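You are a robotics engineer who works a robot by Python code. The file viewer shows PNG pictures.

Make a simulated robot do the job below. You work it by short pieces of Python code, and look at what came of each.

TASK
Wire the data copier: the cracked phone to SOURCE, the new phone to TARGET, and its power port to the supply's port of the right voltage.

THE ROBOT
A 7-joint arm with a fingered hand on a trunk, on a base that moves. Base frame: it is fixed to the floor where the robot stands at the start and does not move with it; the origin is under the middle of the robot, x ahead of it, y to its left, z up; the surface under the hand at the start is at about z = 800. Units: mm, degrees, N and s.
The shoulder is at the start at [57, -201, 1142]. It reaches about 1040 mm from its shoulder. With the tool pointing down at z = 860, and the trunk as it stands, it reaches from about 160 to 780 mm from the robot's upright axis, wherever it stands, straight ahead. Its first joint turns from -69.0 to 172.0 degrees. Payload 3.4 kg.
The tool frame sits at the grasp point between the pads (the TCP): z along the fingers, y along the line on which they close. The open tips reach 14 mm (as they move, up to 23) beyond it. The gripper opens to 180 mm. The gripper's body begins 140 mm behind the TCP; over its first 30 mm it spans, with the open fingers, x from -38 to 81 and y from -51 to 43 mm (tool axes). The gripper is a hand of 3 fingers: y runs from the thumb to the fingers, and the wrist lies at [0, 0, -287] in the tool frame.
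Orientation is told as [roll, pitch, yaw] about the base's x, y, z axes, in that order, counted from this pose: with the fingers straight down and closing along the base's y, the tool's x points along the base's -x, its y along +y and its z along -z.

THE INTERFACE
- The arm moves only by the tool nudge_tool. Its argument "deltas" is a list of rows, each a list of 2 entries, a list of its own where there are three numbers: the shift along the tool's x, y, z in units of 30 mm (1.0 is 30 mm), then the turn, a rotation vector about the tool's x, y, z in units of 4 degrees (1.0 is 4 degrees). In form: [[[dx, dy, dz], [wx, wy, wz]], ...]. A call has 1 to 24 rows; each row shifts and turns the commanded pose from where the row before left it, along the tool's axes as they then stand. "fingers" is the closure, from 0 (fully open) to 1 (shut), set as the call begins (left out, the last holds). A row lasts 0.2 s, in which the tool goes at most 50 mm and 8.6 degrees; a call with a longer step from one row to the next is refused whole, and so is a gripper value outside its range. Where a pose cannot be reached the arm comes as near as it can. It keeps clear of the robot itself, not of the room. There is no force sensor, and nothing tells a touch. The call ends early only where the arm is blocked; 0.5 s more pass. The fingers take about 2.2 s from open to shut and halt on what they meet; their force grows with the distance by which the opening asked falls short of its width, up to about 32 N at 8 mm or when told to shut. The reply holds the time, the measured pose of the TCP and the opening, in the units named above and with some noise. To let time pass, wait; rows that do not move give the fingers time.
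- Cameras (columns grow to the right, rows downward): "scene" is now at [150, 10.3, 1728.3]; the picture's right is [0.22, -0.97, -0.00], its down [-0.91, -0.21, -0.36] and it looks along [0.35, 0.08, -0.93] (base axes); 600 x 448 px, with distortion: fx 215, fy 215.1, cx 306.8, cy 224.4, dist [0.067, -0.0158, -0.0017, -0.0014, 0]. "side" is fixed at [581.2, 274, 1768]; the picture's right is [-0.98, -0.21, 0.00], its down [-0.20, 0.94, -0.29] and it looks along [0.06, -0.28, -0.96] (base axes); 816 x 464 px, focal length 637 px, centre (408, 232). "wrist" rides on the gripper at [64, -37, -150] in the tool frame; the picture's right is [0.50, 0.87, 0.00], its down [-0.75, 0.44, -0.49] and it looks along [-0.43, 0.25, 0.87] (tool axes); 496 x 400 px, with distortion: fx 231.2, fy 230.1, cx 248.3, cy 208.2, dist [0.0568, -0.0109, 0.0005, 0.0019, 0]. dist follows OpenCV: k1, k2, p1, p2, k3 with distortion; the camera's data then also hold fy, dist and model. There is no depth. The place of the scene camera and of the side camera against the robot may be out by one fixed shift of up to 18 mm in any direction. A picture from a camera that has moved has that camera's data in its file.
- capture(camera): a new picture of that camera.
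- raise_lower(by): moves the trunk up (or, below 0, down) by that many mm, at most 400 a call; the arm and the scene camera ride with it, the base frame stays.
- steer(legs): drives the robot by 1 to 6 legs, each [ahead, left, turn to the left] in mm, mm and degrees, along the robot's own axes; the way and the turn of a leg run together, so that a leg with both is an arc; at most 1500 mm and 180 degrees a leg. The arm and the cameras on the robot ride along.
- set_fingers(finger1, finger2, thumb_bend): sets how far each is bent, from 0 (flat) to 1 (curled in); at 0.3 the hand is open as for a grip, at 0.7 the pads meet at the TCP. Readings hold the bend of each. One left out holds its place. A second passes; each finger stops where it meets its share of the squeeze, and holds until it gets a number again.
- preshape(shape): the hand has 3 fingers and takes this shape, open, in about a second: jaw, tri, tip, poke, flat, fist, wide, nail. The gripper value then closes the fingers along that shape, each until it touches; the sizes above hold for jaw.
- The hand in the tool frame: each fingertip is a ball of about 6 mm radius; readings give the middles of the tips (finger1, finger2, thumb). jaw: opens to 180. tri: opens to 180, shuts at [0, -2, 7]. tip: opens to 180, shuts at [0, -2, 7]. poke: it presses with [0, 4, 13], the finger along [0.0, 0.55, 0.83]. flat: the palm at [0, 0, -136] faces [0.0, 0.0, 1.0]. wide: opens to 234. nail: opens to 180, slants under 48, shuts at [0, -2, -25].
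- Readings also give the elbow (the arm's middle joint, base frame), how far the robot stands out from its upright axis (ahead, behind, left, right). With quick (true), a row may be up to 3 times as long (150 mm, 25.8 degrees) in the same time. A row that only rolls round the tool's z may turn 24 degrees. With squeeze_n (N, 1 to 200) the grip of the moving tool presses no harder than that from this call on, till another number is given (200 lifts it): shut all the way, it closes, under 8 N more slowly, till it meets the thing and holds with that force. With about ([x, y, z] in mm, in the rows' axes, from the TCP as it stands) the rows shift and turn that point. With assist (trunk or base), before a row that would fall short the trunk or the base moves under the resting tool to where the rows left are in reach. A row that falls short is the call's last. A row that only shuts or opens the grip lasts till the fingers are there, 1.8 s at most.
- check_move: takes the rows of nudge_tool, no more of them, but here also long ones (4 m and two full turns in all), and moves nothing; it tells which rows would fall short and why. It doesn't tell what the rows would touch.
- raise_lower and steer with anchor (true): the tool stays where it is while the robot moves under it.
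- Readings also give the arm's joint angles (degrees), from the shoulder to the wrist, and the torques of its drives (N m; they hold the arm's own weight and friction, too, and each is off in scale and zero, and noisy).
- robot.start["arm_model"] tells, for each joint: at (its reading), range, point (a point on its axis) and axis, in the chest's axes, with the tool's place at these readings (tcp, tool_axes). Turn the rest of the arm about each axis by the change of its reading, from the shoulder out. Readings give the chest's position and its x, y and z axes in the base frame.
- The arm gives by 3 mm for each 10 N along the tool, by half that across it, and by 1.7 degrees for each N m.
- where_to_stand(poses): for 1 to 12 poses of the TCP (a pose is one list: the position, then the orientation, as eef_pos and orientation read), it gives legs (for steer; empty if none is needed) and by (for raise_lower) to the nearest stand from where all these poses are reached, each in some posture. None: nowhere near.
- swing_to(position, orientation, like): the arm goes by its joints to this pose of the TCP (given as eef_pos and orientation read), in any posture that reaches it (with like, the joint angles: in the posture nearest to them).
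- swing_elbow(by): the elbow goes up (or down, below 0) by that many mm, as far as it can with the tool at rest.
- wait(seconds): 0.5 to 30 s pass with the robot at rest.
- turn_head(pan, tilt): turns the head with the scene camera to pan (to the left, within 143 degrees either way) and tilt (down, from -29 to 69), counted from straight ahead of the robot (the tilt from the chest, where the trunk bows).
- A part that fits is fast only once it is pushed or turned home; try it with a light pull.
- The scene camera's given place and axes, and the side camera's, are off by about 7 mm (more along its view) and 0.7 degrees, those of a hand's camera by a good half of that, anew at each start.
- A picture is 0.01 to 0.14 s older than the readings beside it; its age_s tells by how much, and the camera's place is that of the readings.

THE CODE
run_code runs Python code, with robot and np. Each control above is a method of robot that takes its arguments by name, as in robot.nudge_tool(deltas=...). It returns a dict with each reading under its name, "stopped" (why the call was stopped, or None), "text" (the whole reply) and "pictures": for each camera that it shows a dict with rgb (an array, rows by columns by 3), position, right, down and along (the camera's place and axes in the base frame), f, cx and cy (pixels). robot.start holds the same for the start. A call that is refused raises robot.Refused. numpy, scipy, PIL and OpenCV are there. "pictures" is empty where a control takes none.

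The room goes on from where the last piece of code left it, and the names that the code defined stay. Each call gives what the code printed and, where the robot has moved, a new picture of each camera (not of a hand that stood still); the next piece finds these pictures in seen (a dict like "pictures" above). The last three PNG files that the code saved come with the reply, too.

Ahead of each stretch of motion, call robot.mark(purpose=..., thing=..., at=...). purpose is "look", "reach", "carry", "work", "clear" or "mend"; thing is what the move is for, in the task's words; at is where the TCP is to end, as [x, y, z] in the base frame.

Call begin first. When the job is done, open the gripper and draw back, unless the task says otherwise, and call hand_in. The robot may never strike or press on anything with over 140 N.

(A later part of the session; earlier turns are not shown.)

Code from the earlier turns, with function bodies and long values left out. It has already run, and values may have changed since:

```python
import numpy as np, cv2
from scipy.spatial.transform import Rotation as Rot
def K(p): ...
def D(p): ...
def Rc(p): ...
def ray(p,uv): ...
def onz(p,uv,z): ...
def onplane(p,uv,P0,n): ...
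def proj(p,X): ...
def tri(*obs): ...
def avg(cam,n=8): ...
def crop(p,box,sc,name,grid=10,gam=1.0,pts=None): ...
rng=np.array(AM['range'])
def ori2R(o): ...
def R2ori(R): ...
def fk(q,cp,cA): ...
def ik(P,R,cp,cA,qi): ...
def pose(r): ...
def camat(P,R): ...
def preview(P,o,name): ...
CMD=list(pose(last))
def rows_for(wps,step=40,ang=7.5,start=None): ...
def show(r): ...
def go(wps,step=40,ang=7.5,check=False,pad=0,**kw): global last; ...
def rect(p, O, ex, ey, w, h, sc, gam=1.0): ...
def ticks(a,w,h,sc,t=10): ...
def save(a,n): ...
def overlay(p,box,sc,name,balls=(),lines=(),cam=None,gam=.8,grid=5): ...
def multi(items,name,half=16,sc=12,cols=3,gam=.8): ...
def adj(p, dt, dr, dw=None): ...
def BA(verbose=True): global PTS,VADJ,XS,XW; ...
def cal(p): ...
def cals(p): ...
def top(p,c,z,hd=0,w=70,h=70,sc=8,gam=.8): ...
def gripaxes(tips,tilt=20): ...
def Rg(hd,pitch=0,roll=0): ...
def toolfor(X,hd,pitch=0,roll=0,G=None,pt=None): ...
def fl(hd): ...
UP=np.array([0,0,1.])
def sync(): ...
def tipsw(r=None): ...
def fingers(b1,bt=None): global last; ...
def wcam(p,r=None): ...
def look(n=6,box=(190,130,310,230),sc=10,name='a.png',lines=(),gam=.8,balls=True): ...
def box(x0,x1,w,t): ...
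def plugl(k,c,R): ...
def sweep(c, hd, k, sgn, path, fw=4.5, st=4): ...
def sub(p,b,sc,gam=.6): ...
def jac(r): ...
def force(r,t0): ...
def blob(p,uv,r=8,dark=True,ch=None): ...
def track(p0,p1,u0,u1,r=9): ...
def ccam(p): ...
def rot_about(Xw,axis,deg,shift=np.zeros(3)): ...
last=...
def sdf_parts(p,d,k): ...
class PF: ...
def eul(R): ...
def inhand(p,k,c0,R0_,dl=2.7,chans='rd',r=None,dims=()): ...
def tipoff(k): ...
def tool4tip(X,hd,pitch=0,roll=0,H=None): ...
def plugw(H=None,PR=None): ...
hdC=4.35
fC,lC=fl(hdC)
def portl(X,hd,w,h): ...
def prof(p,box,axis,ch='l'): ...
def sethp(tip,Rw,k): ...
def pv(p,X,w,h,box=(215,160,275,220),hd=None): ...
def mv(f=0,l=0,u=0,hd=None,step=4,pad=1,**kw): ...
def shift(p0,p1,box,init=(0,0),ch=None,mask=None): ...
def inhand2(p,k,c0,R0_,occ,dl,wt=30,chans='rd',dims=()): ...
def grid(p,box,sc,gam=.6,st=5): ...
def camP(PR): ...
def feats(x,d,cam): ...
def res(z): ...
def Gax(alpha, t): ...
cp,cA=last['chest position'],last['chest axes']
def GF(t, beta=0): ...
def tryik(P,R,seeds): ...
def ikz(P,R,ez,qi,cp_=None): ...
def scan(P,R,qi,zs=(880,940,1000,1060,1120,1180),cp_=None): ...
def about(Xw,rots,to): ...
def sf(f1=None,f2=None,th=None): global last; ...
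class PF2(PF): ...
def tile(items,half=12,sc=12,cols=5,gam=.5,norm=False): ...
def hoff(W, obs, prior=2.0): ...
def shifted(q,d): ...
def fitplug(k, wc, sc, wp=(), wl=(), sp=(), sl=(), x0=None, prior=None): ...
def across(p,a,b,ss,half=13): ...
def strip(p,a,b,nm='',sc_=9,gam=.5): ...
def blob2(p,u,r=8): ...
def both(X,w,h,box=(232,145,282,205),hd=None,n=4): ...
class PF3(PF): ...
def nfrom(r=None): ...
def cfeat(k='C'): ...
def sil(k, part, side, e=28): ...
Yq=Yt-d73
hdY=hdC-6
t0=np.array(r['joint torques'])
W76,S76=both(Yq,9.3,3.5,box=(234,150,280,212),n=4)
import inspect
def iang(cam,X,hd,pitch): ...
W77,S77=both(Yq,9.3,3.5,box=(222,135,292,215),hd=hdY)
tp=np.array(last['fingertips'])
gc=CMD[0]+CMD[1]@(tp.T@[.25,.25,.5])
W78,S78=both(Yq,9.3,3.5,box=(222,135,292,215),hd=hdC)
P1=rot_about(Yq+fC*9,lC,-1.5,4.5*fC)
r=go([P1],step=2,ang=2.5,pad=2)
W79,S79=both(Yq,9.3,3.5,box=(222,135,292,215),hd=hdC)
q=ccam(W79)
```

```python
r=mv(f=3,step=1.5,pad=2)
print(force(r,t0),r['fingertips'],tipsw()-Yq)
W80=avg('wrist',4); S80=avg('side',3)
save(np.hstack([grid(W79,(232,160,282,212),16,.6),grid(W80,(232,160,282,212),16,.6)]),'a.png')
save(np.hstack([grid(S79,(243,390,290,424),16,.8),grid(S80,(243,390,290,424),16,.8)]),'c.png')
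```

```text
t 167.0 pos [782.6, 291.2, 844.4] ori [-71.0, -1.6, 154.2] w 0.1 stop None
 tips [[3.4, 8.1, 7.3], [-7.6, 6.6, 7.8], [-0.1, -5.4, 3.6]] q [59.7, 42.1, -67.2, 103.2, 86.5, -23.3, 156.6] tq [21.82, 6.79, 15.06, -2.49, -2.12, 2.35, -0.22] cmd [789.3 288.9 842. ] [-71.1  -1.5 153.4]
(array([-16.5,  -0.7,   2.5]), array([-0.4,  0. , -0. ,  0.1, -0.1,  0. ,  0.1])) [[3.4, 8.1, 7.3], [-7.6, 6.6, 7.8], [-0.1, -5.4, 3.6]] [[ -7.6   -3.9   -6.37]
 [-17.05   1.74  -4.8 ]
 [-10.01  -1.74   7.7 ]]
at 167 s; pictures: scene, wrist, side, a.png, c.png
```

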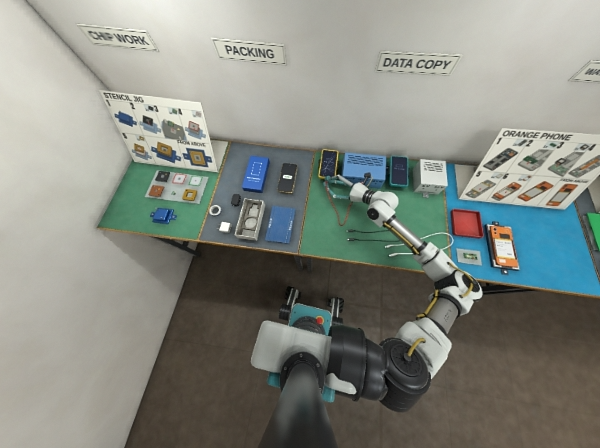

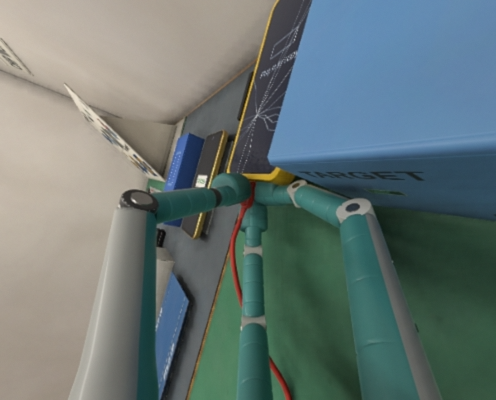

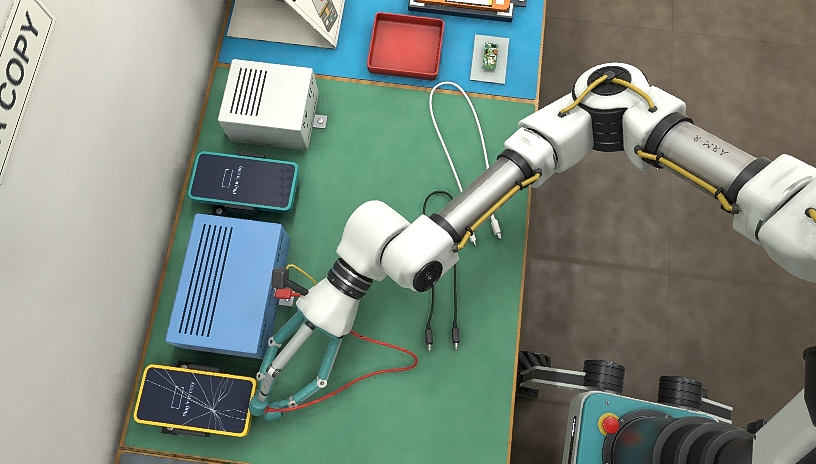

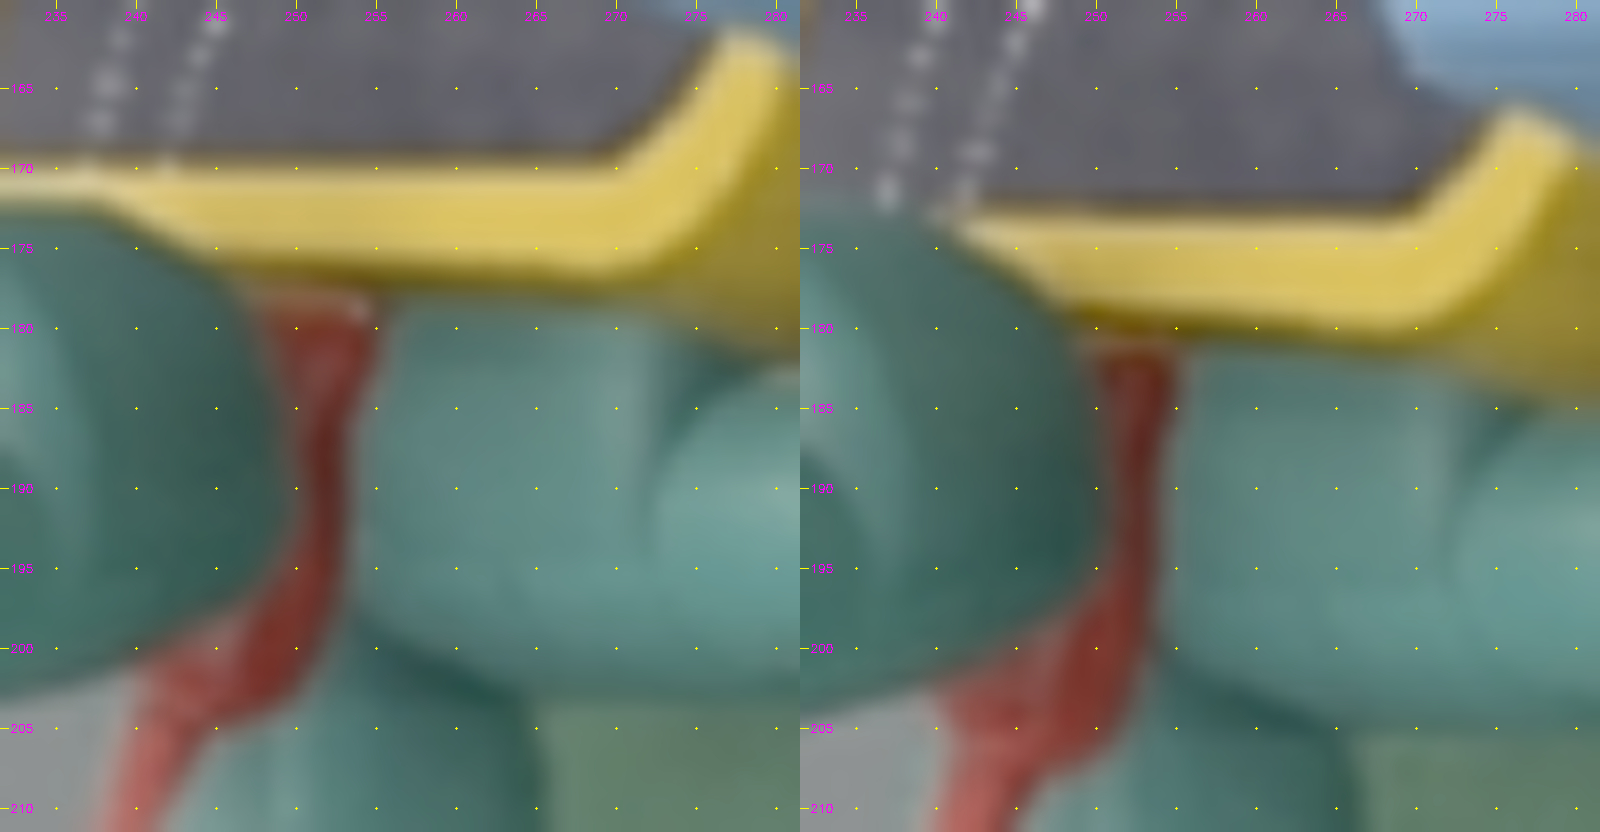

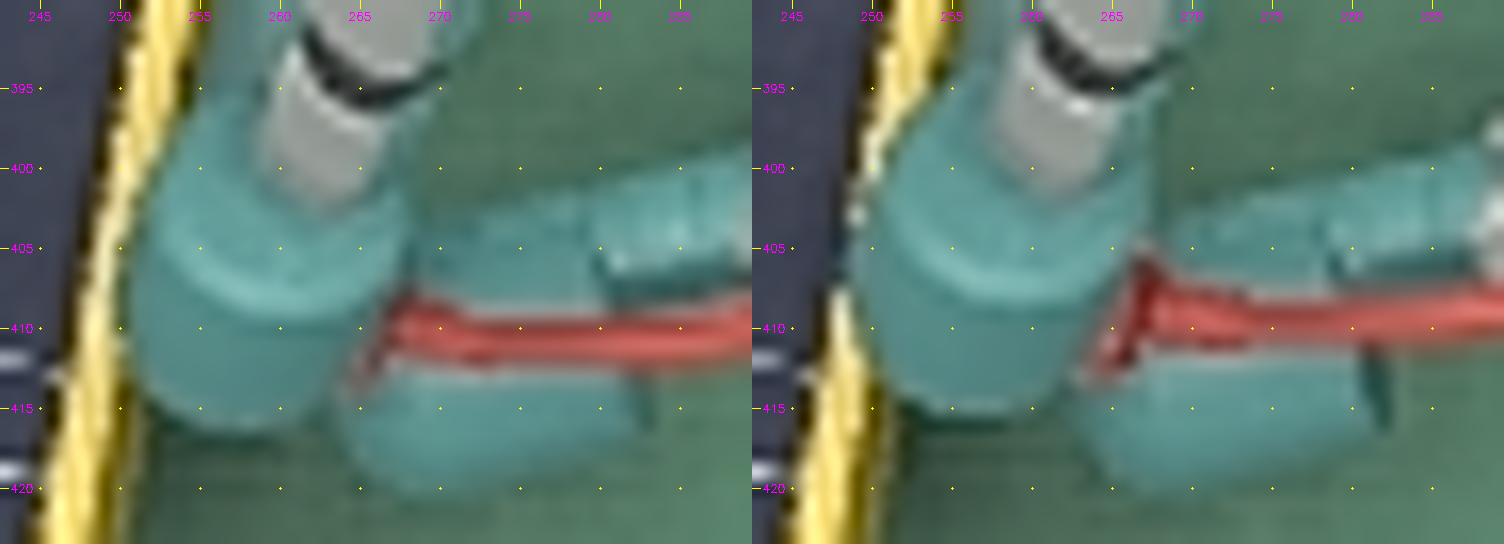

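```python
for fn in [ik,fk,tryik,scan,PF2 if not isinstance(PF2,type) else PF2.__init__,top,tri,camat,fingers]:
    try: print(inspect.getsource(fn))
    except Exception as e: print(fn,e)
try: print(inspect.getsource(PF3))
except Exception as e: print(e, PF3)
print([ (j['range']) for j in robot.start['arm_model']['joints']] if 'joints' in robot.start['arm_model'] else robot.start['arm_model'])
save(np.hstack([grid(S80,(455,195,520,255),12,.9),grid(S80,(235,290,345,430),720//140,.8,10)[:700].repeat(1,0) if False else np.zeros((720,10,3),np.uint8)]),'a.png')
save(np.hstack([grid(S80,(235,290,345,430),7,.8,10),np.vstack([grid(W80,(110,160,390,400),4,.6,20),np.zeros((20,1120,3),np.uint8)])]),'c.png')
```

```text
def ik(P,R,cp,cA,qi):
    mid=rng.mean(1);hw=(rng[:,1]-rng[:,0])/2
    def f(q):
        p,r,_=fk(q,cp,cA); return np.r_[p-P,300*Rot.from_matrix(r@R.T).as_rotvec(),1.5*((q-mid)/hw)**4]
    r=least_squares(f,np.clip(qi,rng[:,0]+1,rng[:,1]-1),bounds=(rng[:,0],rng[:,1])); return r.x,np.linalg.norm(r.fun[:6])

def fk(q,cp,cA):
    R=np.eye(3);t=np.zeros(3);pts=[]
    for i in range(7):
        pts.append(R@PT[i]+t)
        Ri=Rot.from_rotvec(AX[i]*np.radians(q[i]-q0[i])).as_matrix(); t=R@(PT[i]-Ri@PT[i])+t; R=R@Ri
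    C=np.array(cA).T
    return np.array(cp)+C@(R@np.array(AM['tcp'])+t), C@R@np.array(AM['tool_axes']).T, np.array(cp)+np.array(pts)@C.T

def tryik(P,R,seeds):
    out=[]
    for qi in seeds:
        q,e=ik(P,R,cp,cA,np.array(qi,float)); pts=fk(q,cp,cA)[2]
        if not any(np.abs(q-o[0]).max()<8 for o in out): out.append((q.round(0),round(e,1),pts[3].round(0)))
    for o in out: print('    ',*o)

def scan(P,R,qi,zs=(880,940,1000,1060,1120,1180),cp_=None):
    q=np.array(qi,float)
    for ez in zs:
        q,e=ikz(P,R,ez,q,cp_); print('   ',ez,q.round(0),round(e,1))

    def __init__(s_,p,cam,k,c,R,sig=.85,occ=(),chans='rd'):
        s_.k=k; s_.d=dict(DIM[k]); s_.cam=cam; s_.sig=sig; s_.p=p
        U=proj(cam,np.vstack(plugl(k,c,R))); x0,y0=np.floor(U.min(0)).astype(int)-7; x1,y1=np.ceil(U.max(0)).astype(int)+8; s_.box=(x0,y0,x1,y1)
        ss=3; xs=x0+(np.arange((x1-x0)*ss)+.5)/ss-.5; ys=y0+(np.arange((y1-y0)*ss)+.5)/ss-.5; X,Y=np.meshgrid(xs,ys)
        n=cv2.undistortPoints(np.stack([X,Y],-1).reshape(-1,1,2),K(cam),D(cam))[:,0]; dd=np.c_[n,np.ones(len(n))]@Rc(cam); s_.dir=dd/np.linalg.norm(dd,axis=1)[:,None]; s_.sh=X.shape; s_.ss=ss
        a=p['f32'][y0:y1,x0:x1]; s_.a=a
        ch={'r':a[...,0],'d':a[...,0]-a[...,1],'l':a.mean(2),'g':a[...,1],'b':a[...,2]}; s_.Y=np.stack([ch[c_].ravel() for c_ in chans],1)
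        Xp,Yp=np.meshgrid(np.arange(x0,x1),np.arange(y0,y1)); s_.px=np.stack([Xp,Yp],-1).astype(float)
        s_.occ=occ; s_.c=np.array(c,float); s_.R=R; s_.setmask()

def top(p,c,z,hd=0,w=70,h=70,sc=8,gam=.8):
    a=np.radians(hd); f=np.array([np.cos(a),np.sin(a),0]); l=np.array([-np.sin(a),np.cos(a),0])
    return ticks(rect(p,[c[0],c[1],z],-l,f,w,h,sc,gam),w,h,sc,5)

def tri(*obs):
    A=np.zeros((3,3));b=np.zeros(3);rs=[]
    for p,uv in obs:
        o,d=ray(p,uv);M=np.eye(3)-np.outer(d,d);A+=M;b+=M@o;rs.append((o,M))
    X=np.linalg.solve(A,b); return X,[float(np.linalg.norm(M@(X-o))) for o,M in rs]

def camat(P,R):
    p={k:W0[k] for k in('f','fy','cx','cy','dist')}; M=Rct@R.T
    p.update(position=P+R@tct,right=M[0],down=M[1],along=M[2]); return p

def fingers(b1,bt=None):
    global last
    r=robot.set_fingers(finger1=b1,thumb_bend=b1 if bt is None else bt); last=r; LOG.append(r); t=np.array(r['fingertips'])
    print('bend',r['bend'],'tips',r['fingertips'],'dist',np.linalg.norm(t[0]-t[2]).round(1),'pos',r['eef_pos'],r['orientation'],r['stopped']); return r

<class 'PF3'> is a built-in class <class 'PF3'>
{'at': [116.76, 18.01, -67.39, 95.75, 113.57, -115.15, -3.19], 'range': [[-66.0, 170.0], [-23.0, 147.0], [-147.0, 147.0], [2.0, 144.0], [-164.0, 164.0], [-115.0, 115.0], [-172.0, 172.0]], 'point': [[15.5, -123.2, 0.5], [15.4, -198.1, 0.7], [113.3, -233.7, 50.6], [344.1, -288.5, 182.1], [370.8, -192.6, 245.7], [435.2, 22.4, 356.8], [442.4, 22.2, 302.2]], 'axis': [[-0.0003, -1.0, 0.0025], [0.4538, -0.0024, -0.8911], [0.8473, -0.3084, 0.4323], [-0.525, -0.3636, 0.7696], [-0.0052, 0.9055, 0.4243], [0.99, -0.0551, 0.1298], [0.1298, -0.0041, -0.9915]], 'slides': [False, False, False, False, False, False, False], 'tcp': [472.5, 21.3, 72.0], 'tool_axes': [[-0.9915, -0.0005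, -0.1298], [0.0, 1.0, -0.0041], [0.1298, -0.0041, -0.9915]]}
at 167 s; pictures: a.png, c.png
```

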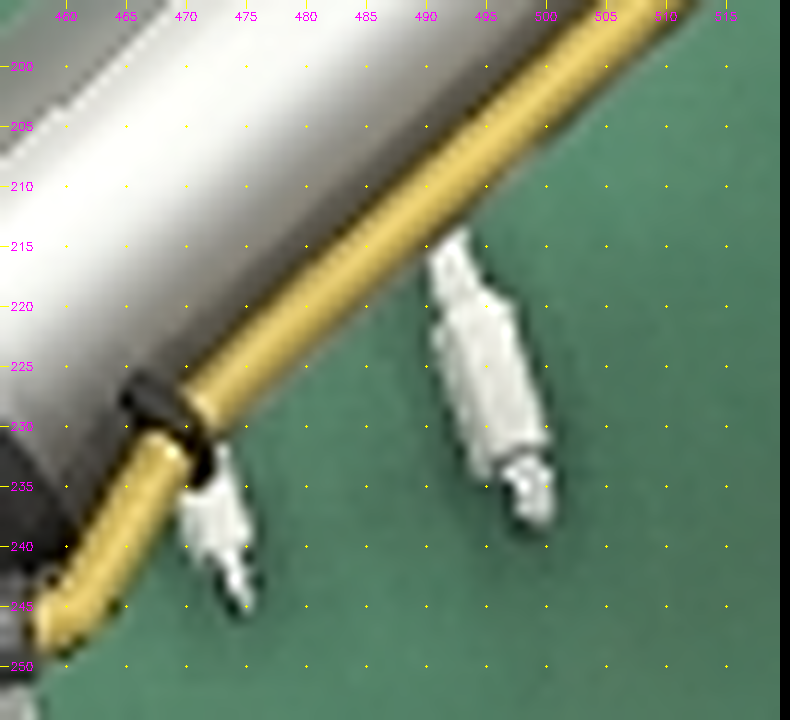

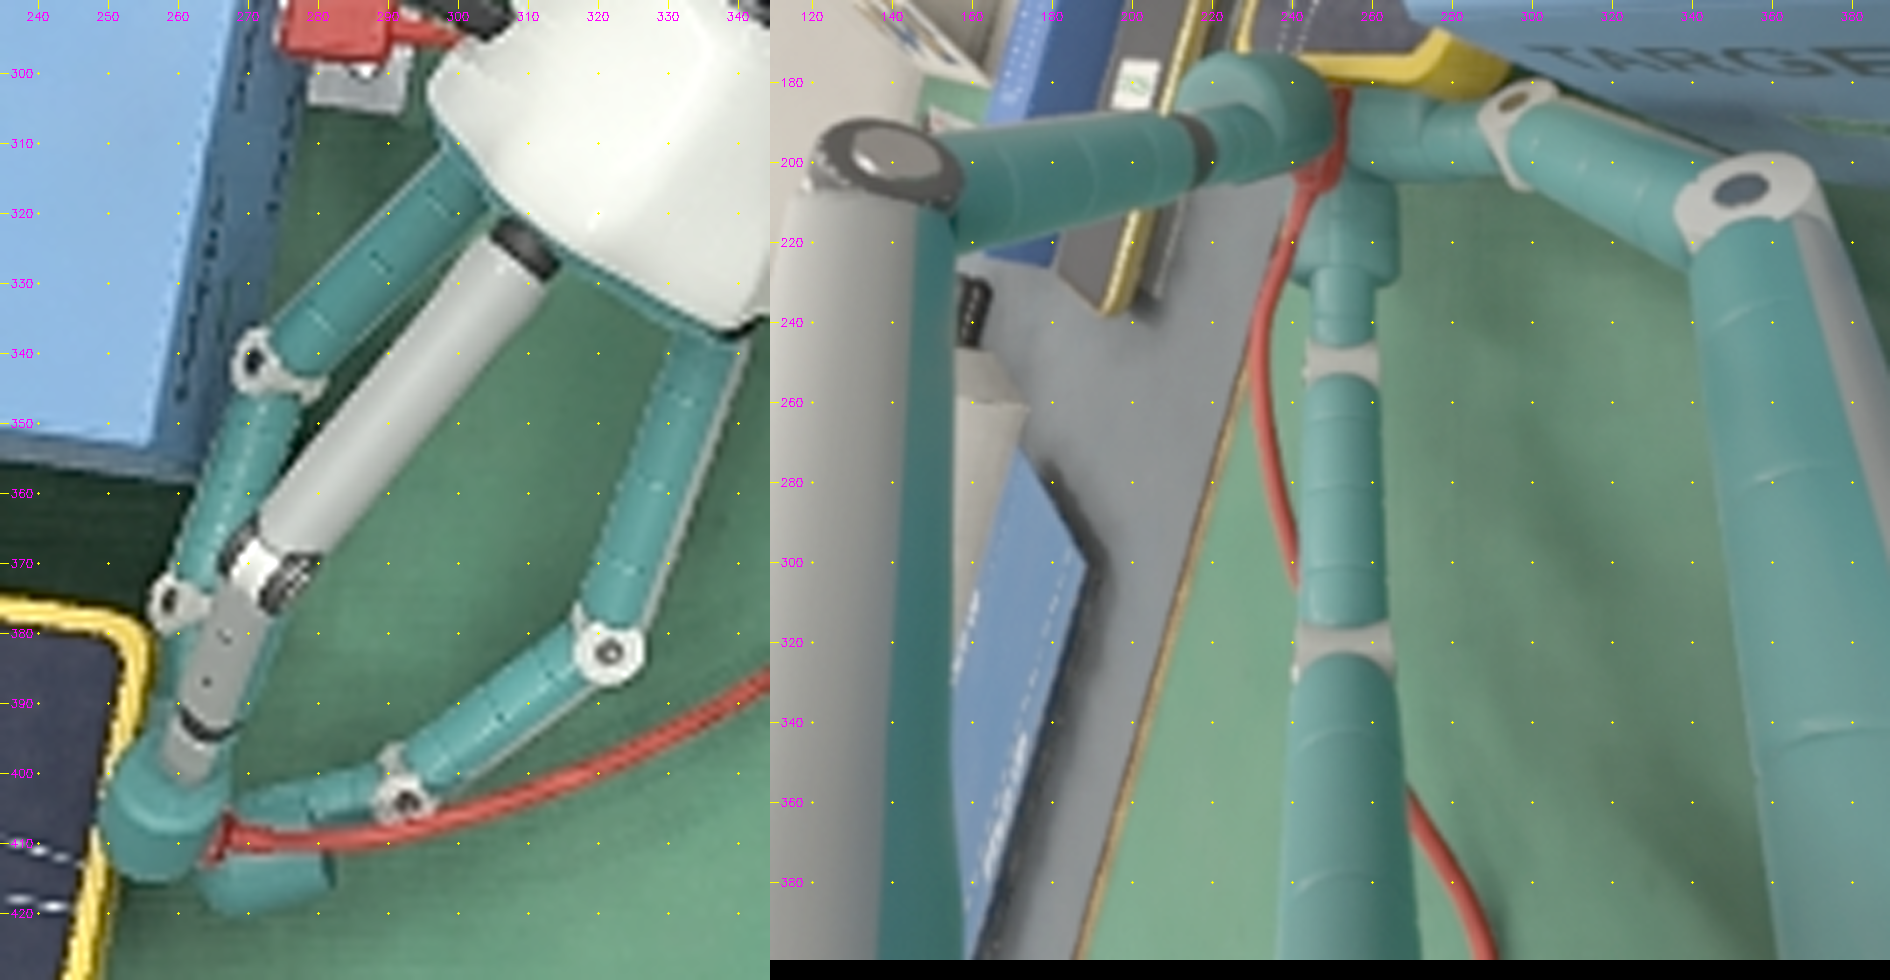

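```python
P,R=pose(last); qw=cal(dict(camat(P,R),rgb=W80['rgb'])); qs=cals(S80)
for n,a,b in [('f1d',(298,193),(262,377)),('f1m',(356,215),(274,343)),('f2d',(253,250),(292,401)),('f2m',(253,322),(320,380)),('thm',(139,206),(274,371))]:
    X,e=tri((qw,a),(qs,b)); print(n,X,R.T@(X-P),e)
print(last['text'][:1500])
print(cp,cA,last['chest'] if 'chest' in last else [k for k in last])
```

```text
f1d [795.22 256.82 831.67] [ 26.67  19.62 -20.17] [0.6883437646122665, 0.6883437646122437]
f1m [790.37 207.23 838.47] [ 43.69  27.97 -66.75] [0.025883814242913146, 0.025883814242768286]
f2d [744.94 280.22 834.46] [-28.84  18.72 -21.35] [0.01699718245309171, 0.016997182452994895]
f2m [712.05 244.28 843.18] [-43.05  26.04 -68.19] [0.015609410401743858, 0.015609410401575635]
thm [763.59 248.3  920.45] [ -0.57 -56.65 -69.11] [1.3131502585327537, 1.3131502585326182]
clock: 167.0
eef_pos: [782.6, 291.2, 844.4]
orientation: [-71.0, -1.6, 154.2]
grip_width: 0.1
shape: fingers
bend: [0.7, 0.68, 0.68]
fingertips: [[3.4, 8.1, 7.3], [-7.6, 6.6, 7.8], [-0.1, -5.4, 3.6]]
joint angles: [59.7, 42.1, -67.2, 103.2, 86.5, -23.3, 156.6]
joint torques: [21.82, 6.79, 15.06, -2.49, -2.12, 2.35, -0.22]
elbow: [385.5, -190.8, 967.7]
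joints allow a turn about the tool's z of: [20.0, -320.0]
trunk travel left (down, up): [-250.0, 292.0]
robot x, y, heading: [81.8, 243.4, -0.2]
stands out: [727.0, 278.0, 264.0, 522.0]
chest position: [118.9, 241.9, 1144.3]
chest axes: [[0.9921, 0.0004, -0.1255], [0.0001, 1.0, 0.0041], [0.1255, -0.004, 0.9921]]
head pan, tilt: [13.0, 68.7]
[122.0, 240.3, 1143.7] [[0.9918, 0.0004, -0.128], [0.0001, 1.0, 0.0041], [0.128, -0.0041, 0.9918]] ['stopped', 'text', 'clock', 'eef_pos', 'orientation', 'grip_width', 'shape', 'bend', 'fingertips', 'joint angles', 'joint torques', 'elbow', "joints allow a turn about the tool's z of", 'trunk travel left (down, up)', 'robot x, y, heading', 'stands out', 'chest position', 'chest axes', 'head pan, tilt', 'pictures']
at 167 s; pictures: none, as the robot has not moved
```

```python
cp,cA=last['chest position'],last['chest axes']
hdA=115; tipA=np.array([495.8,-22.8,808.9]); R_=Rg(hdA,0,90); c_=tipA-R_[:,0]*tipoff('A')
def pri(c,R): return np.r_[(c[2]-808.9)/.3,eul(R)[1]/2,(eul(R)[2]-90)/8]
pf=PF3(S80,cals(S80),'A',c_,R_,occ=[[(480,222),(500,204),(480,200)]],chans='rb').fit(pri,it=3); print(pf.c,eul(pf.R),pf.rms); pf.show('a.png')
def GJ(t,rho,side):
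    # side=+1: hand ends up on the left; rho = pre-roll toward the thumb side. columns: plug f, world-left, world-up in tool axes
    G=GF(t,180 if side>0 else 0); return G
def grasp(Xg,hd,t,rho,side,pt):
    G=GF(t,180 if side>0 else 0); R=Rg(hd,0,side*rho)@G.T; return np.array(Xg,float)-R@np.array(pt,float),R
hdA=eul(pf.R)[0]; fA,lA=fl(hdA)
Pg,Rgw=grasp(np.r_[pf.c[:2]-2*fA[:2],811.3],hdA,48,12,1,[0,-1,6.5])
FING={'t1':(5,7,7.5),'d1':(27.5,19,-21),'m1':(43,27,-67.5),'b1':(30,18,-140),'t2':(-5,7,7.5),'d2':(-27.5,19,-21),'m2':(-43,27,-67.5),'b2':(-30,18,-140),'tt':(0,-6,4.5),'mt':(0,-56,-69),'cam':(64,-37,-150),'wrist':(0,0,-287)}
for n,v in FING.items(): print(n,(Pg+Rgw@np.array(v)).round(1))
Hn=[Rgw.T@(pf.c+[0,0,1.5]-Pg),Rgw.T@Rg(hdA,0,90),'A']
Pt,Rt=tool4tip(PTS['L']+fC*8.5,hdC,0,0,H=Hn)
Bc=np.array([fC,lC,UP])
for n,v in FING.items(): print(n,(Bc@(Pt+Rt@np.array(v)-PTS['L'])).round(1))
rs=np.random.RandomState(0); seeds=[last['joint angles']]+[rs.uniform(rng[:,0],rng[:,1]) for i in range(14)]
print('pick'); tryik(Pg,Rgw,seeds); print('target'); tryik(Pt,Rt,seeds)
```

```text
[505.05 -41.18 809.17] [119.59  -8.3   95.  ] 24.758911131728247
t1 [499.7 -49.5 808.7]
d1 [507.8 -86.6 813.5]
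m1 [ 526.8 -127.5  834.3]
b1 [ 567.2 -156.4  889.3]
t2 [497.8 -42.9 815.9]
d2 [497.1 -50.4 853.4]
m2 [509.9 -70.9 896.8]
b2 [ 555.5 -117.   932.9]
tt [511.3 -41.7 811.6]
mt [589.7 -60.  849.3]
cam [ 625.6 -158.   859.7]
wrist [ 648.4 -212.9 1003.6]
t1 [-16.4  -2.   -8.7]
d1 [-52.6   2.8 -20. ]
m1 [-97.5  23.6 -23.7]
b1 [-142.7   78.7   -2.8]
t2 [-9.7  5.3 -7.2]
d2 [-15.8  42.8 -11.5]
m2 [-40.   86.1 -10.4]
b2 [-102.5  122.3    6.4]
tt [-15.2   0.9   5.2]
mt [-69.9  38.6  64.3]
cam [-172.9   49.1   47.1]
wrist [-231.9  192.9   39.9]
pick
     [ 110.   63. -122.   93.  143.  -86.  172.] 0.0 [ 331. -287. 1170.]
     [  86.   66. -102.   77.  -48.   95.  -20.] 0.0 [ 313. -296. 1099.]
     [ 107.   -6.  132.   75. -120. -104.   99.] 0.0 [ 517.   62. 1191.]
     [ -66.  147.   22.   55. -164. -107. -172.] 273.7 [ 458. -156. 1210.]
     [170.  58. 147. 120. 164. -47. 132.] 225.5 [ 215. -292. 1315.]
     [115.  -2. 131.  94.  49.  95. -96.] 0.0 [ 508.   30. 1240.]
target
     [ 31.  -6. -42.  95. 113.  88.  71.] 0.0 [314. 107. 806.]
     [ 35.  -5. -53.  74. -63. -90. -86.] 0.0 [329. 106. 815.]
     [ 55. -23. 147.   2.  85. -82. -38.] 147.7 [385. 178. 881.]
     [-66. 147.  41. 127.  16. -89. -32.] 190.6 [ 461. -148. 1217.]
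     [ 67. -23. 147.   2. -84.  73. 131.] 193.8 [434. 178. 940.]
at 167 s; pictures: a.png
```

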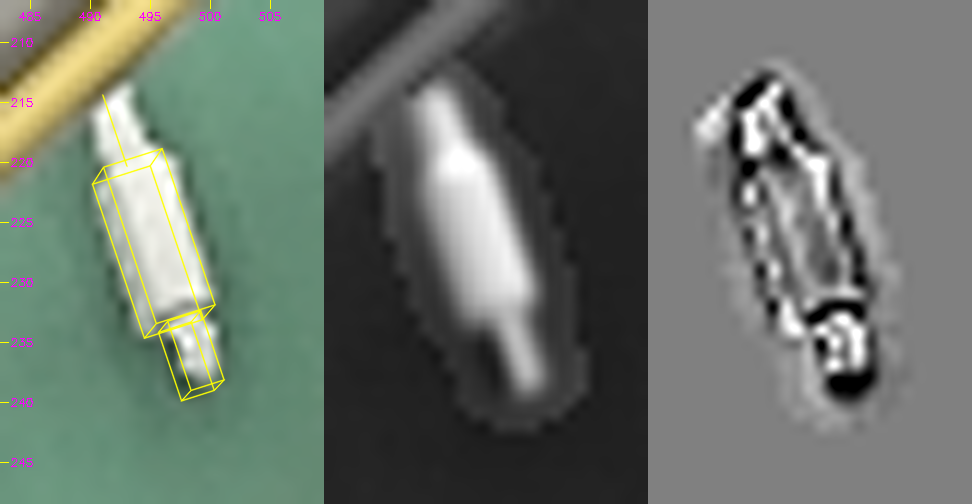

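```python
for dy,dz in [(0,0),(0,150),(150,0),(150,100),(300,0)]:
    print('dy,dz',dy,dz)
    for sd in ([31,-6,-42,95,113,88,71],[35,-5,-53,74,-63,-90,-86]):
        scan(Pt,Rt,sd,zs=(860,920,980,1040),cp_=np.array(cp)+[0,dy,dz])
print('pick'); scan(Pg,Rgw,[110,63,-122,93,143,-86,172],zs=(1170,1230,1290)); scan(Pg,Rgw,[110,63,-122,93,143,-86,172],zs=(1110,1050,990,930)); scan(Pg,Rgw,[86,66,-102,77,-48,95,-20],zs=(1170,1110,1050,990,930))
```

```text
dy,dz 0 0
    860 [ 48.   4. -61.  93. 133. 105.  83.] 0.0
    920 [ 61.   7. -76.  90. 149. 113.  94.] 0.0
    980 [ 72.   7. -89.  87. 166. 117. 107.] 0.0
    1040 [  83.    4. -103.   83.  184.  116.  120.] 0.0
    860 [  49.    4.  -76.   77.  -40. -105.  -75.] 0.0
    920 [  62.    7.  -96.   81.  -18. -113.  -62.] 0.0
    980 [  74.    6. -111.   84.    1. -117.  -49.] 0.0
    1040 [  84.    3. -124.   88.   18. -116.  -36.] 0.0
dy,dz 0 150
    860 [ 18.  -9. -34.  85. 101.  70.  87.] 74.7
    920 [ 22. -12. -34.  78. 100.  72.  89.] 22.3
    980 [ 17. -32.  -8.  73.  70.  53.  94.] 0.0
    1040 [ 22. -47.  17.  68.  38.  42. 108.] 0.0
    860 [ 19.  -9. -37.  62. -85. -69. -70.] 78.6
    920 [ 23. -12. -37.  55. -85. -72. -68.] 27.0
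    980 [  20.  -32.    5.   52. -132.  -54.  -59.] 0.0
    1040 [  24.  -48.   42.   60. -179.  -42.  -39.] 0.0
dy,dz 150 0
    860 [ 43.  24. -54. 108. 140.  99.  83.] 0.0
    920 [ 56.  28. -70. 106. 152. 107.  94.] 0.0
    980 [ 69.  28. -86. 103. 164. 111. 106.] 0.0
    1040 [  82.   26. -101.  101.  178.  112.  118.] 0.0
    860 [ 45.  23. -71.  93. -38. -99. -76.] 0.0
    920 [  58.   28.  -90.   96.  -24. -107.  -64.] 0.0
    980 [  71.   28. -107.   98.  -10. -111.  -52.] 0.0
    1040 [  83.   25. -123.  101.    4. -112.  -39.] 0.0
dy,dz 150 100
    860 [ 15.  -3. -19.  99. 109.  61.  74.] 6.8
    920 [ 12. -33.   9.  99.  88.  29.  68.] 0.0
    980 [ 18. -47.  26.  98.  65.  15.  78.] 0.0
    1040 [ 32. -56.  45.  89.  10.  14. 122.] 0.0
    860 [ 16.  -4. -24.  76. -82. -61. -81.] 9.4
    920 [  14.  -33.   17.   78. -130.  -29.  -70.] 0.0
    980 [  20.  -48.   42.   89. -186.  -15.  -29.] 0.0
    1040 [  33.  -57.   61.   97. -242.  -14.   16.] 0.0
dy,dz 300 0
    860 [ 31.  37. -35. 113. 146.  84.  81.] 0.0
    920 [ 44.  45. -54. 112. 153.  91.  92.] 0.0
    980 [ 60.  48. -74. 110. 162.  96. 103.] 0.0
    1040 [ 77.  47. -95. 109. 171.  99. 114.] 0.0
    860 [ 33.  37. -53.  99. -40. -84. -79.] 0.0
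    920 [ 47.  45. -74. 101. -30. -91. -67.] 0.0
    980 [ 63.  47. -96. 103. -20. -96. -56.] 0.0
    1040 [  79.   46. -118.  105.  -10.  -99.  -44.] 0.0
pick
    1170 [ 110.   63. -122.   93.  143.  -86.  172.] 0.0
    1230 [ 124.   53. -147.   90.  156.  -80.  160.] 0.0
    1290 [ 128.   29. -177.   84.  187.  -78.  135.] 0.0
    1110 [ 87.  68. -90.  94. 133. -94. 180.] 0.0
    1050 [  61.   66.  -56.   95.  125. -103.  187.] 0.0
    990 [  45.   59.  -31.   96.  117. -112.  193.] 0.0
    930 [  36.   49.  -13.   96.  110. -124.  199.] 0.0
    1170 [ 112.   61. -142.   79.  -32.   86.  -30.] 0.0
    1110 [  90.   66. -108.   77.  -46.   94.  -21.] 0.0
    1050 [ 65.  65. -72.  76. -58. 102. -15.] 0.0
    990 [ 48.  58. -42.  74. -71. 113. -10.] 0.0
    930 [ 38.  47. -18.  74. -86. 125.  -7.] 0.0
at 167 s; pictures: none, as the robot has not moved
```

```python
zt=CMD[1][:,2].copy(); zt[2]=0; zt/=np.linalg.norm(zt)
robot.mark(purpose="clear",thing="red cable at the cracked phone",at=[float(v) for v in CMD[0]-fC*10-zt*35])
r=mv(f=-9,step=4.5,pad=1); print(force(r,t0))
sf(.695,.695,.60)
P0=CMD[0].copy(); R0_=CMD[1].copy()
r=go([(P0-UP*4-fC*1,R0_,5),(P0-UP*4-fC*4-zt*32,R0_,16)],pad=0)
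S81=avg('side',3); W81=avg('wrist',2)
save(np.hstack([grid(S81,(235,370,315,435),12,.8)]),'c.png'); save(grid(W81,(200,130,320,230),9,.6,10),'a.png')
```

```text
t 167.9 pos [781.0, 290.4, 842.0] ori [-71.1, -1.5, 153.8] w 0.3 stop None
 tips [[4.8, 7.4, 8.1], [-6.1, 6.2, 8.4], [-0.4, -6.5, 4.0]] q [59.2, 42.7, -67.3, 104.4, 84.4, -22.6, 158.4] tq [18.5, 7.17, 12.19, 2.97, -0.92, 0.77, -0.22] cmd [780.3 288.2 842. ] [-71.1  -1.5 153.4]
(array([-0.2,  4.9, -1. ]), array([-1.2,  0.3, -0.6,  0.3, -0.2,  0.1,  0.1]))
bend [0.69, 0.7, 0.61] tips [[6.5, 4.2, 8.4], [-5.0, 6.0, 7.7], [0.5, -23.3, 5.9]] pos [779.3, 286.1, 839.9] [-70.9, -1.4, 153.4] None
t 170.9 pos [762.9, 259.7, 836.8] ori [-71.0, -1.4, 153.7] w 18.5 stop None
 tips [[7.0, 3.5, 7.1], [-6.1, 4.3, 6.3], [0.0, -27.6, 6.8]] q [57.0, 47.4, -66.0, 107.9, 87.7, -22.2, 155.1] tq [17.29, 5.39, 11.65, 4.46, -0.58, 0.58, -0.23] cmd [762.2 259.2 838. ] [-71.1  -1.5 153.4]
at 171 s; pictures: scene, wrist, side, c.png, a.png
```

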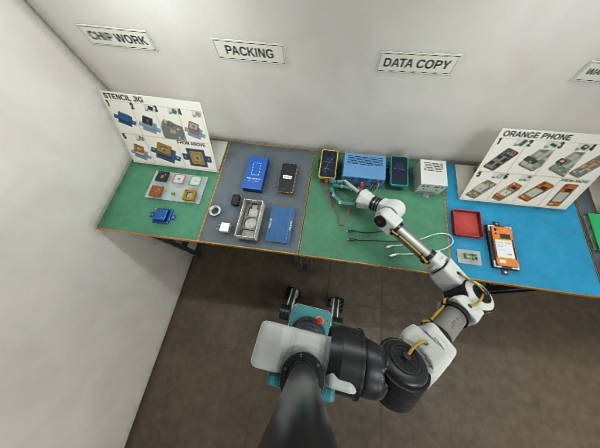

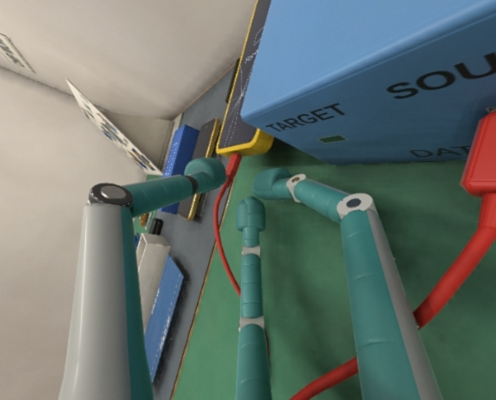

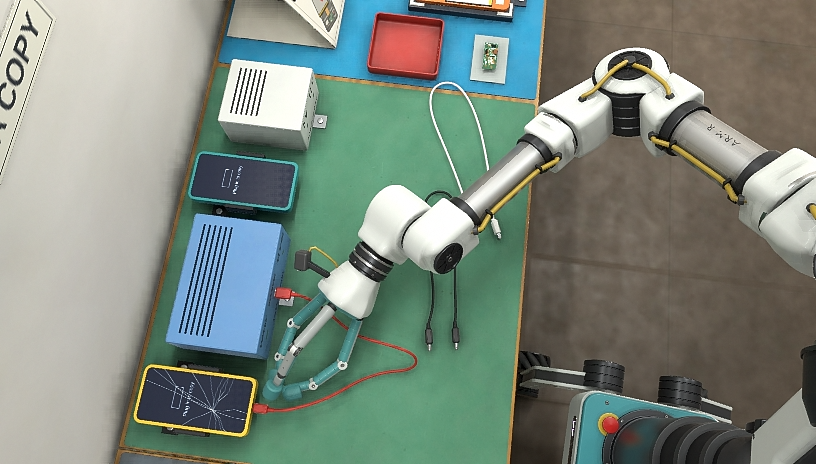

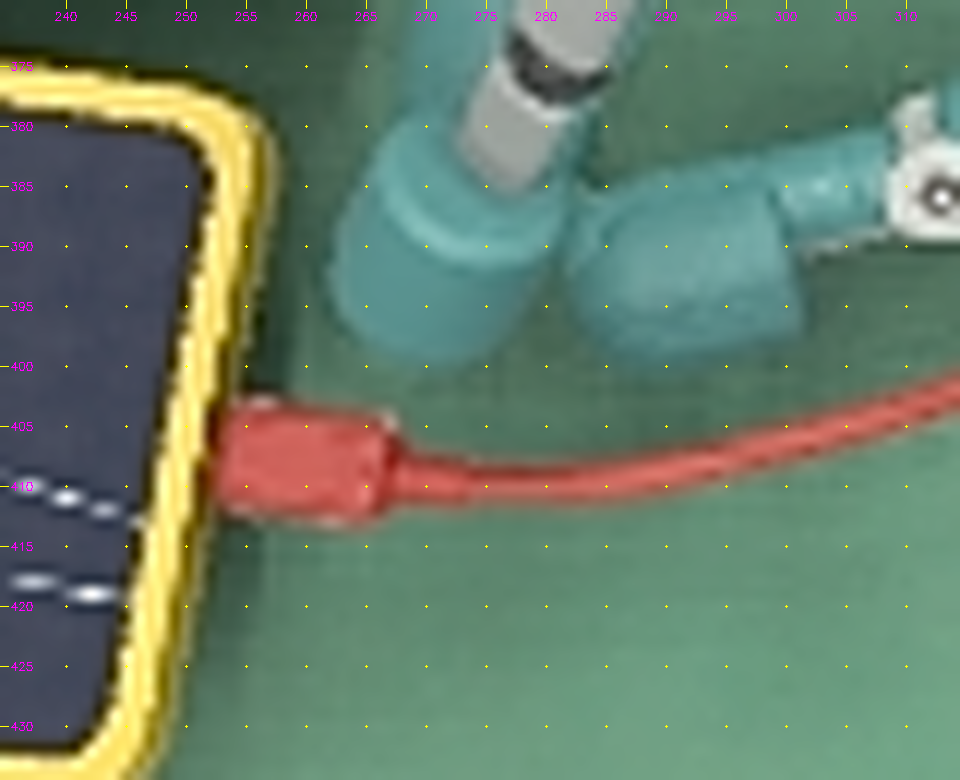

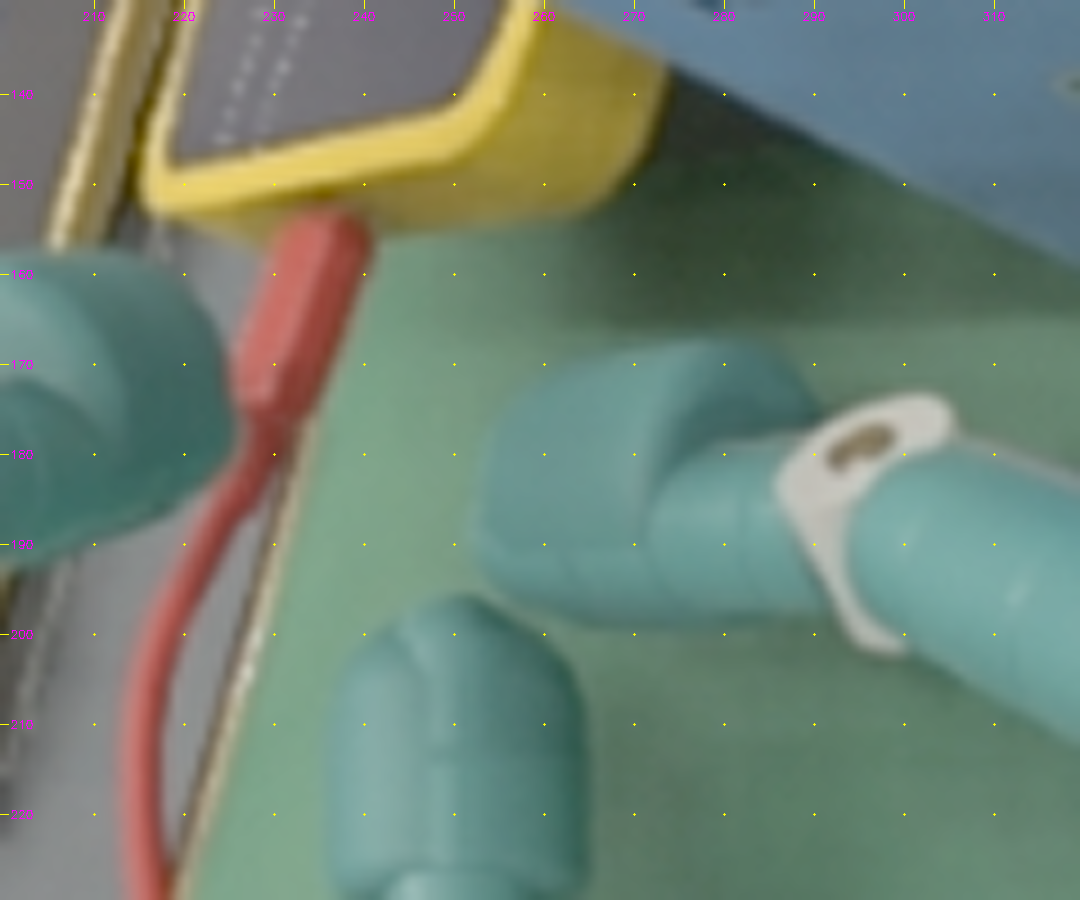

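```python
cp,cA=last['chest position'],last['chest axes']
for dy in (-100,0,100):
    print('pick dy',dy); scan(Pg,Rgw,[110,63,-122,93,143,-86,172],zs=(1110,1170,1230),cp_=np.array(cp)+[0,dy,0])
def carry_path(H,n=8,hd0=119,X0=None,X1=None):
    out=[]
    for s in np.linspace(0,1,n):
        X=X0+(X1-X0)*s+UP*60*np.sin(np.pi*s)
        out.append(tool4tip(X,hd0+(hdC-hd0)*s,0,90*(1-s),H=H))
    return out
tipA=pf.c+pf.R[:,0]*tipoff('A')
for sd,ez0 in (([110,63,-122,93,143,-86,172],1190),([86,66,-102,77,-48,95,-20],1100)):
    q=np.array(sd,float); print()
    for s,(P,R) in zip(np.linspace(0,1,8),carry_path(Hn,8,X0=tipA,X1=PTS['L']-fC*25)):
        q,e=ikz(P,R,ez0+(930-ez0)*s,q,np.array(cp)+[0,220*s,0]); print(q.round(0),round(e,1),(P+R@[0,0,-287]).round(0))
Ppre=Pg+UP*45
go([(CMD[0]+UP*70-fC*30,CMD[1]),(Ppre+UP*40,Rgw),(Ppre,Rgw)],step=100,ang=30,check=True)
print(np.degrees(Rot.from_matrix(CMD[1].T@Rgw).as_rotvec()))
```

```text
pick dy -100
    1110 [ 89.  62. -92. 103. 133. -83. 190.] 0.0
    1170 [ 108.   58. -118.  102.  143.  -76.  182.] 0.0
    1230 [ 122.   49. -140.  100.  156.  -70.  171.] 0.0
pick dy 0
    1110 [ 87.  68. -90.  95. 133. -94. 181.] 0.0
    1170 [ 110.   64. -122.   93.  143.  -86.  172.] 0.0
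    1230 [ 125.   54. -147.   91.  156.  -80.  161.] 0.0
pick dy 100
    1110 [  86.   70.  -88.   82.  131. -104.  170.] 0.0
    1170 [ 112.   65. -127.   80.  142.  -96.  161.] 0.0
    1230 [ 125.   52. -156.   77.  159.  -89.  147.] 0.0

[ 116.   61. -132.   93.  147.  -83.  169.] 0.0 [ 647. -215.  999.]
[ 110.   78. -114.  103.  139.  -73.  178.] 0.0 [ 584. -228. 1034.]
[ 164.   94. -161.  117.  127.  -58.  190.] 0.0 [ 513. -198. 1054.]
[ 138.  103. -138.  133.   97.  -40.  213.] 0.0 [ 450. -125. 1055.]
[ 149.  107. -164.  141.   30.  -33.  261.] 0.0 [ 413.  -17. 1036.]
[ 192.  108. -219.  137.  -14.  -56.  292.] 0.0 [411. 113. 998.]
[ 227.  122. -261.  127.  -25.  -86.  299.] 0.0 [450. 247. 944.]
[ 235.  141. -270.  106.  -26. -106.  297.] 0.0 [524. 370. 881.]

[  86.   67. -103.   78.  -48.   94.  -20.] 0.0 [ 647. -215.  999.]
[ 56.  77. -63.  87. -50.  83. -14.] 0.0 [ 584. -228. 1034.]
[  2.  77.  -3.  99. -56.  67.  -6.] 0.0 [ 513. -198. 1054.]
[-21.  71.  22. 112. -71.  48.   7.] 0.0 [ 450. -125. 1055.]
[ -19.   67.   23.  124. -110.   38.   41.] 0.0 [ 413.  -17. 1036.]
[   5.   66.   -5.  136. -161.   56.   83.] 0.0 [411. 113. 998.]
[  39.   56.  -49.  134. -191.   85.   96.] 0.0 [450. 247. 944.]
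[  53.   40.  -69.  116. -207.  106.   95.] 0.0 [524. 370. 881.]
6 every row is in reach
fingertips at the last pose, as now bent (base frame): [[504.0, -50.0, 851.0], [500.0, -42.0, 862.0], [529.0, -30.0, 850.0]]
[-60.44 -19.19  61.13]
at 171 s; pictures: scene, wrist, side
```

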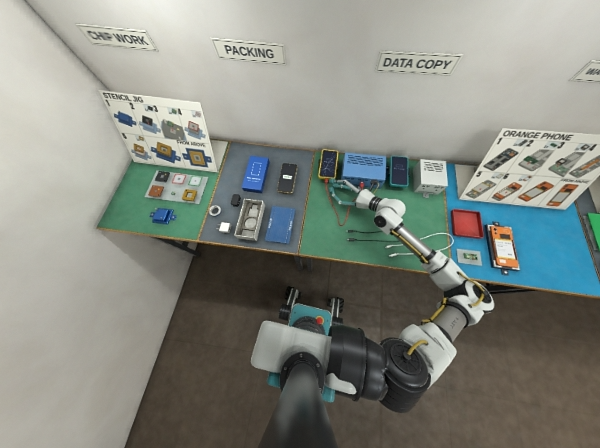

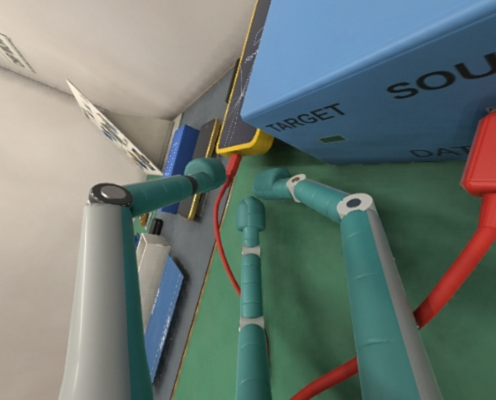

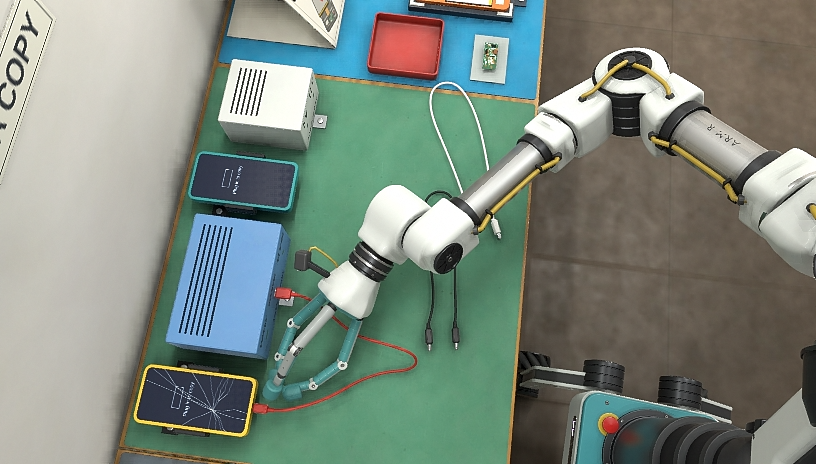

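```python
for dy,dz in ((0,0),(0,-100),(0,100),(150,0),(300,0)):
    print('dy,dz',dy,dz); scan(Pt,Rt,[83,4,-103,83,-176,116,120],zs=np.array((1040,1100,1160,1220,1280,1330))+dz,cp_=np.array(cp)+[0,dy,dz])
print('pick B'); scan(Pg,Rgw,[86,66,-102,77,-48,95,-20],zs=(1110,1170,1230,1280,1320))
```

```text
dy,dz 0 0
    1040 [  83.    4. -103.   84. -176.  117.  120.] 0.0
    1100 [  93.   -3. -118.   80. -157.  112.  133.] 0.0
    1160 [ 103.  -13. -136.   76. -134.  102.  147.] 0.0
    1220 [ 116.  -36. -166.   75. -100.   76.  158.] 9.5
    1280 [ 123.  -34. -163.   82. -100.   73.  159.] 45.3
    1330 [ 128.  -32. -160.   87. -100.   70.  160.] 76.1
dy,dz 0 -100
    940 [  81.    9.  -87.   95. -187.  123.  101.] 0.0
    1000 [  92.    6.  -98.   92. -171.  121.  114.] 0.0
    1060 [ 101.    2. -111.   89. -154.  117.  126.] 0.0
    1120 [ 112.   -6. -125.   86. -136.  108.  138.] 0.0
    1180 [ 124.  -22. -146.   83. -112.   89.  150.] 0.0
    1230 [ 134.  -31. -157.   86.  -98.   74.  154.] 24.6
dy,dz 0 100
    1140 [  84.   -9. -126.   66. -156.  105.  140.] 0.0
    1200 [  95.  -29. -163.   60. -116.   87.  156.] 0.0
    1260 [ 103.  -37. -174.   67. -101.   75.  161.] 30.1
    1320 [ 110.  -36. -170.   75. -101.   71.  163.] 64.6
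    1380 [ 117.  -34. -166.   81. -101.   68.  163.] 100.3
    1430 [ 122.  -33. -164.   86. -101.   65.  163.] 130.9
dy,dz 150 0
    1040 [  82.   26. -101.  101. -182.  113.  118.] 0.0
    1100 [  93.   20. -116.   98. -168.  111.  132.] 0.0
    1160 [ 103.   10. -132.   95. -151.  105.  146.] 0.0
    1220 [ 113.   -9. -155.   92. -128.   89.  164.] 0.0
    1280 [ 121.  -20. -166.   95. -116.   75.  171.] 30.7
    1330 [ 126.  -19. -165.   99. -116.   71.  170.] 61.6
dy,dz 300 0
    1040 [  77.   47.  -95.  109. -189.  100.  115.] 0.0
    1100 [  92.   42. -115.  107. -179.  101.  127.] 0.0
    1160 [ 104.   32. -134.  105. -166.   99.  142.] 0.0
    1220 [ 113.   14. -155.  101. -149.   91.  162.] 0.0
    1280 [ 120.   -2. -171.  102. -135.   77.  176.] 26.1
    1330 [ 125.   -2. -171.  106. -135.   72.  175.] 56.9
pick B
    1110 [  90.   66. -108.   78.  -46.   93.  -21.] 0.0
    1170 [ 112.   61. -142.   80.  -33.   86.  -30.] 0.0
    1230 [ 125.   51. -168.   83.  -17.   79.  -42.] 0.0
    1280 [ 130.   36. -189.   87.    4.   76.  -58.] 0.0
    1320 [ 130.   21. -205.   94.   22.   77.  -74.] 14.3
at 171 s; pictures: none, as the robot has not moved
```

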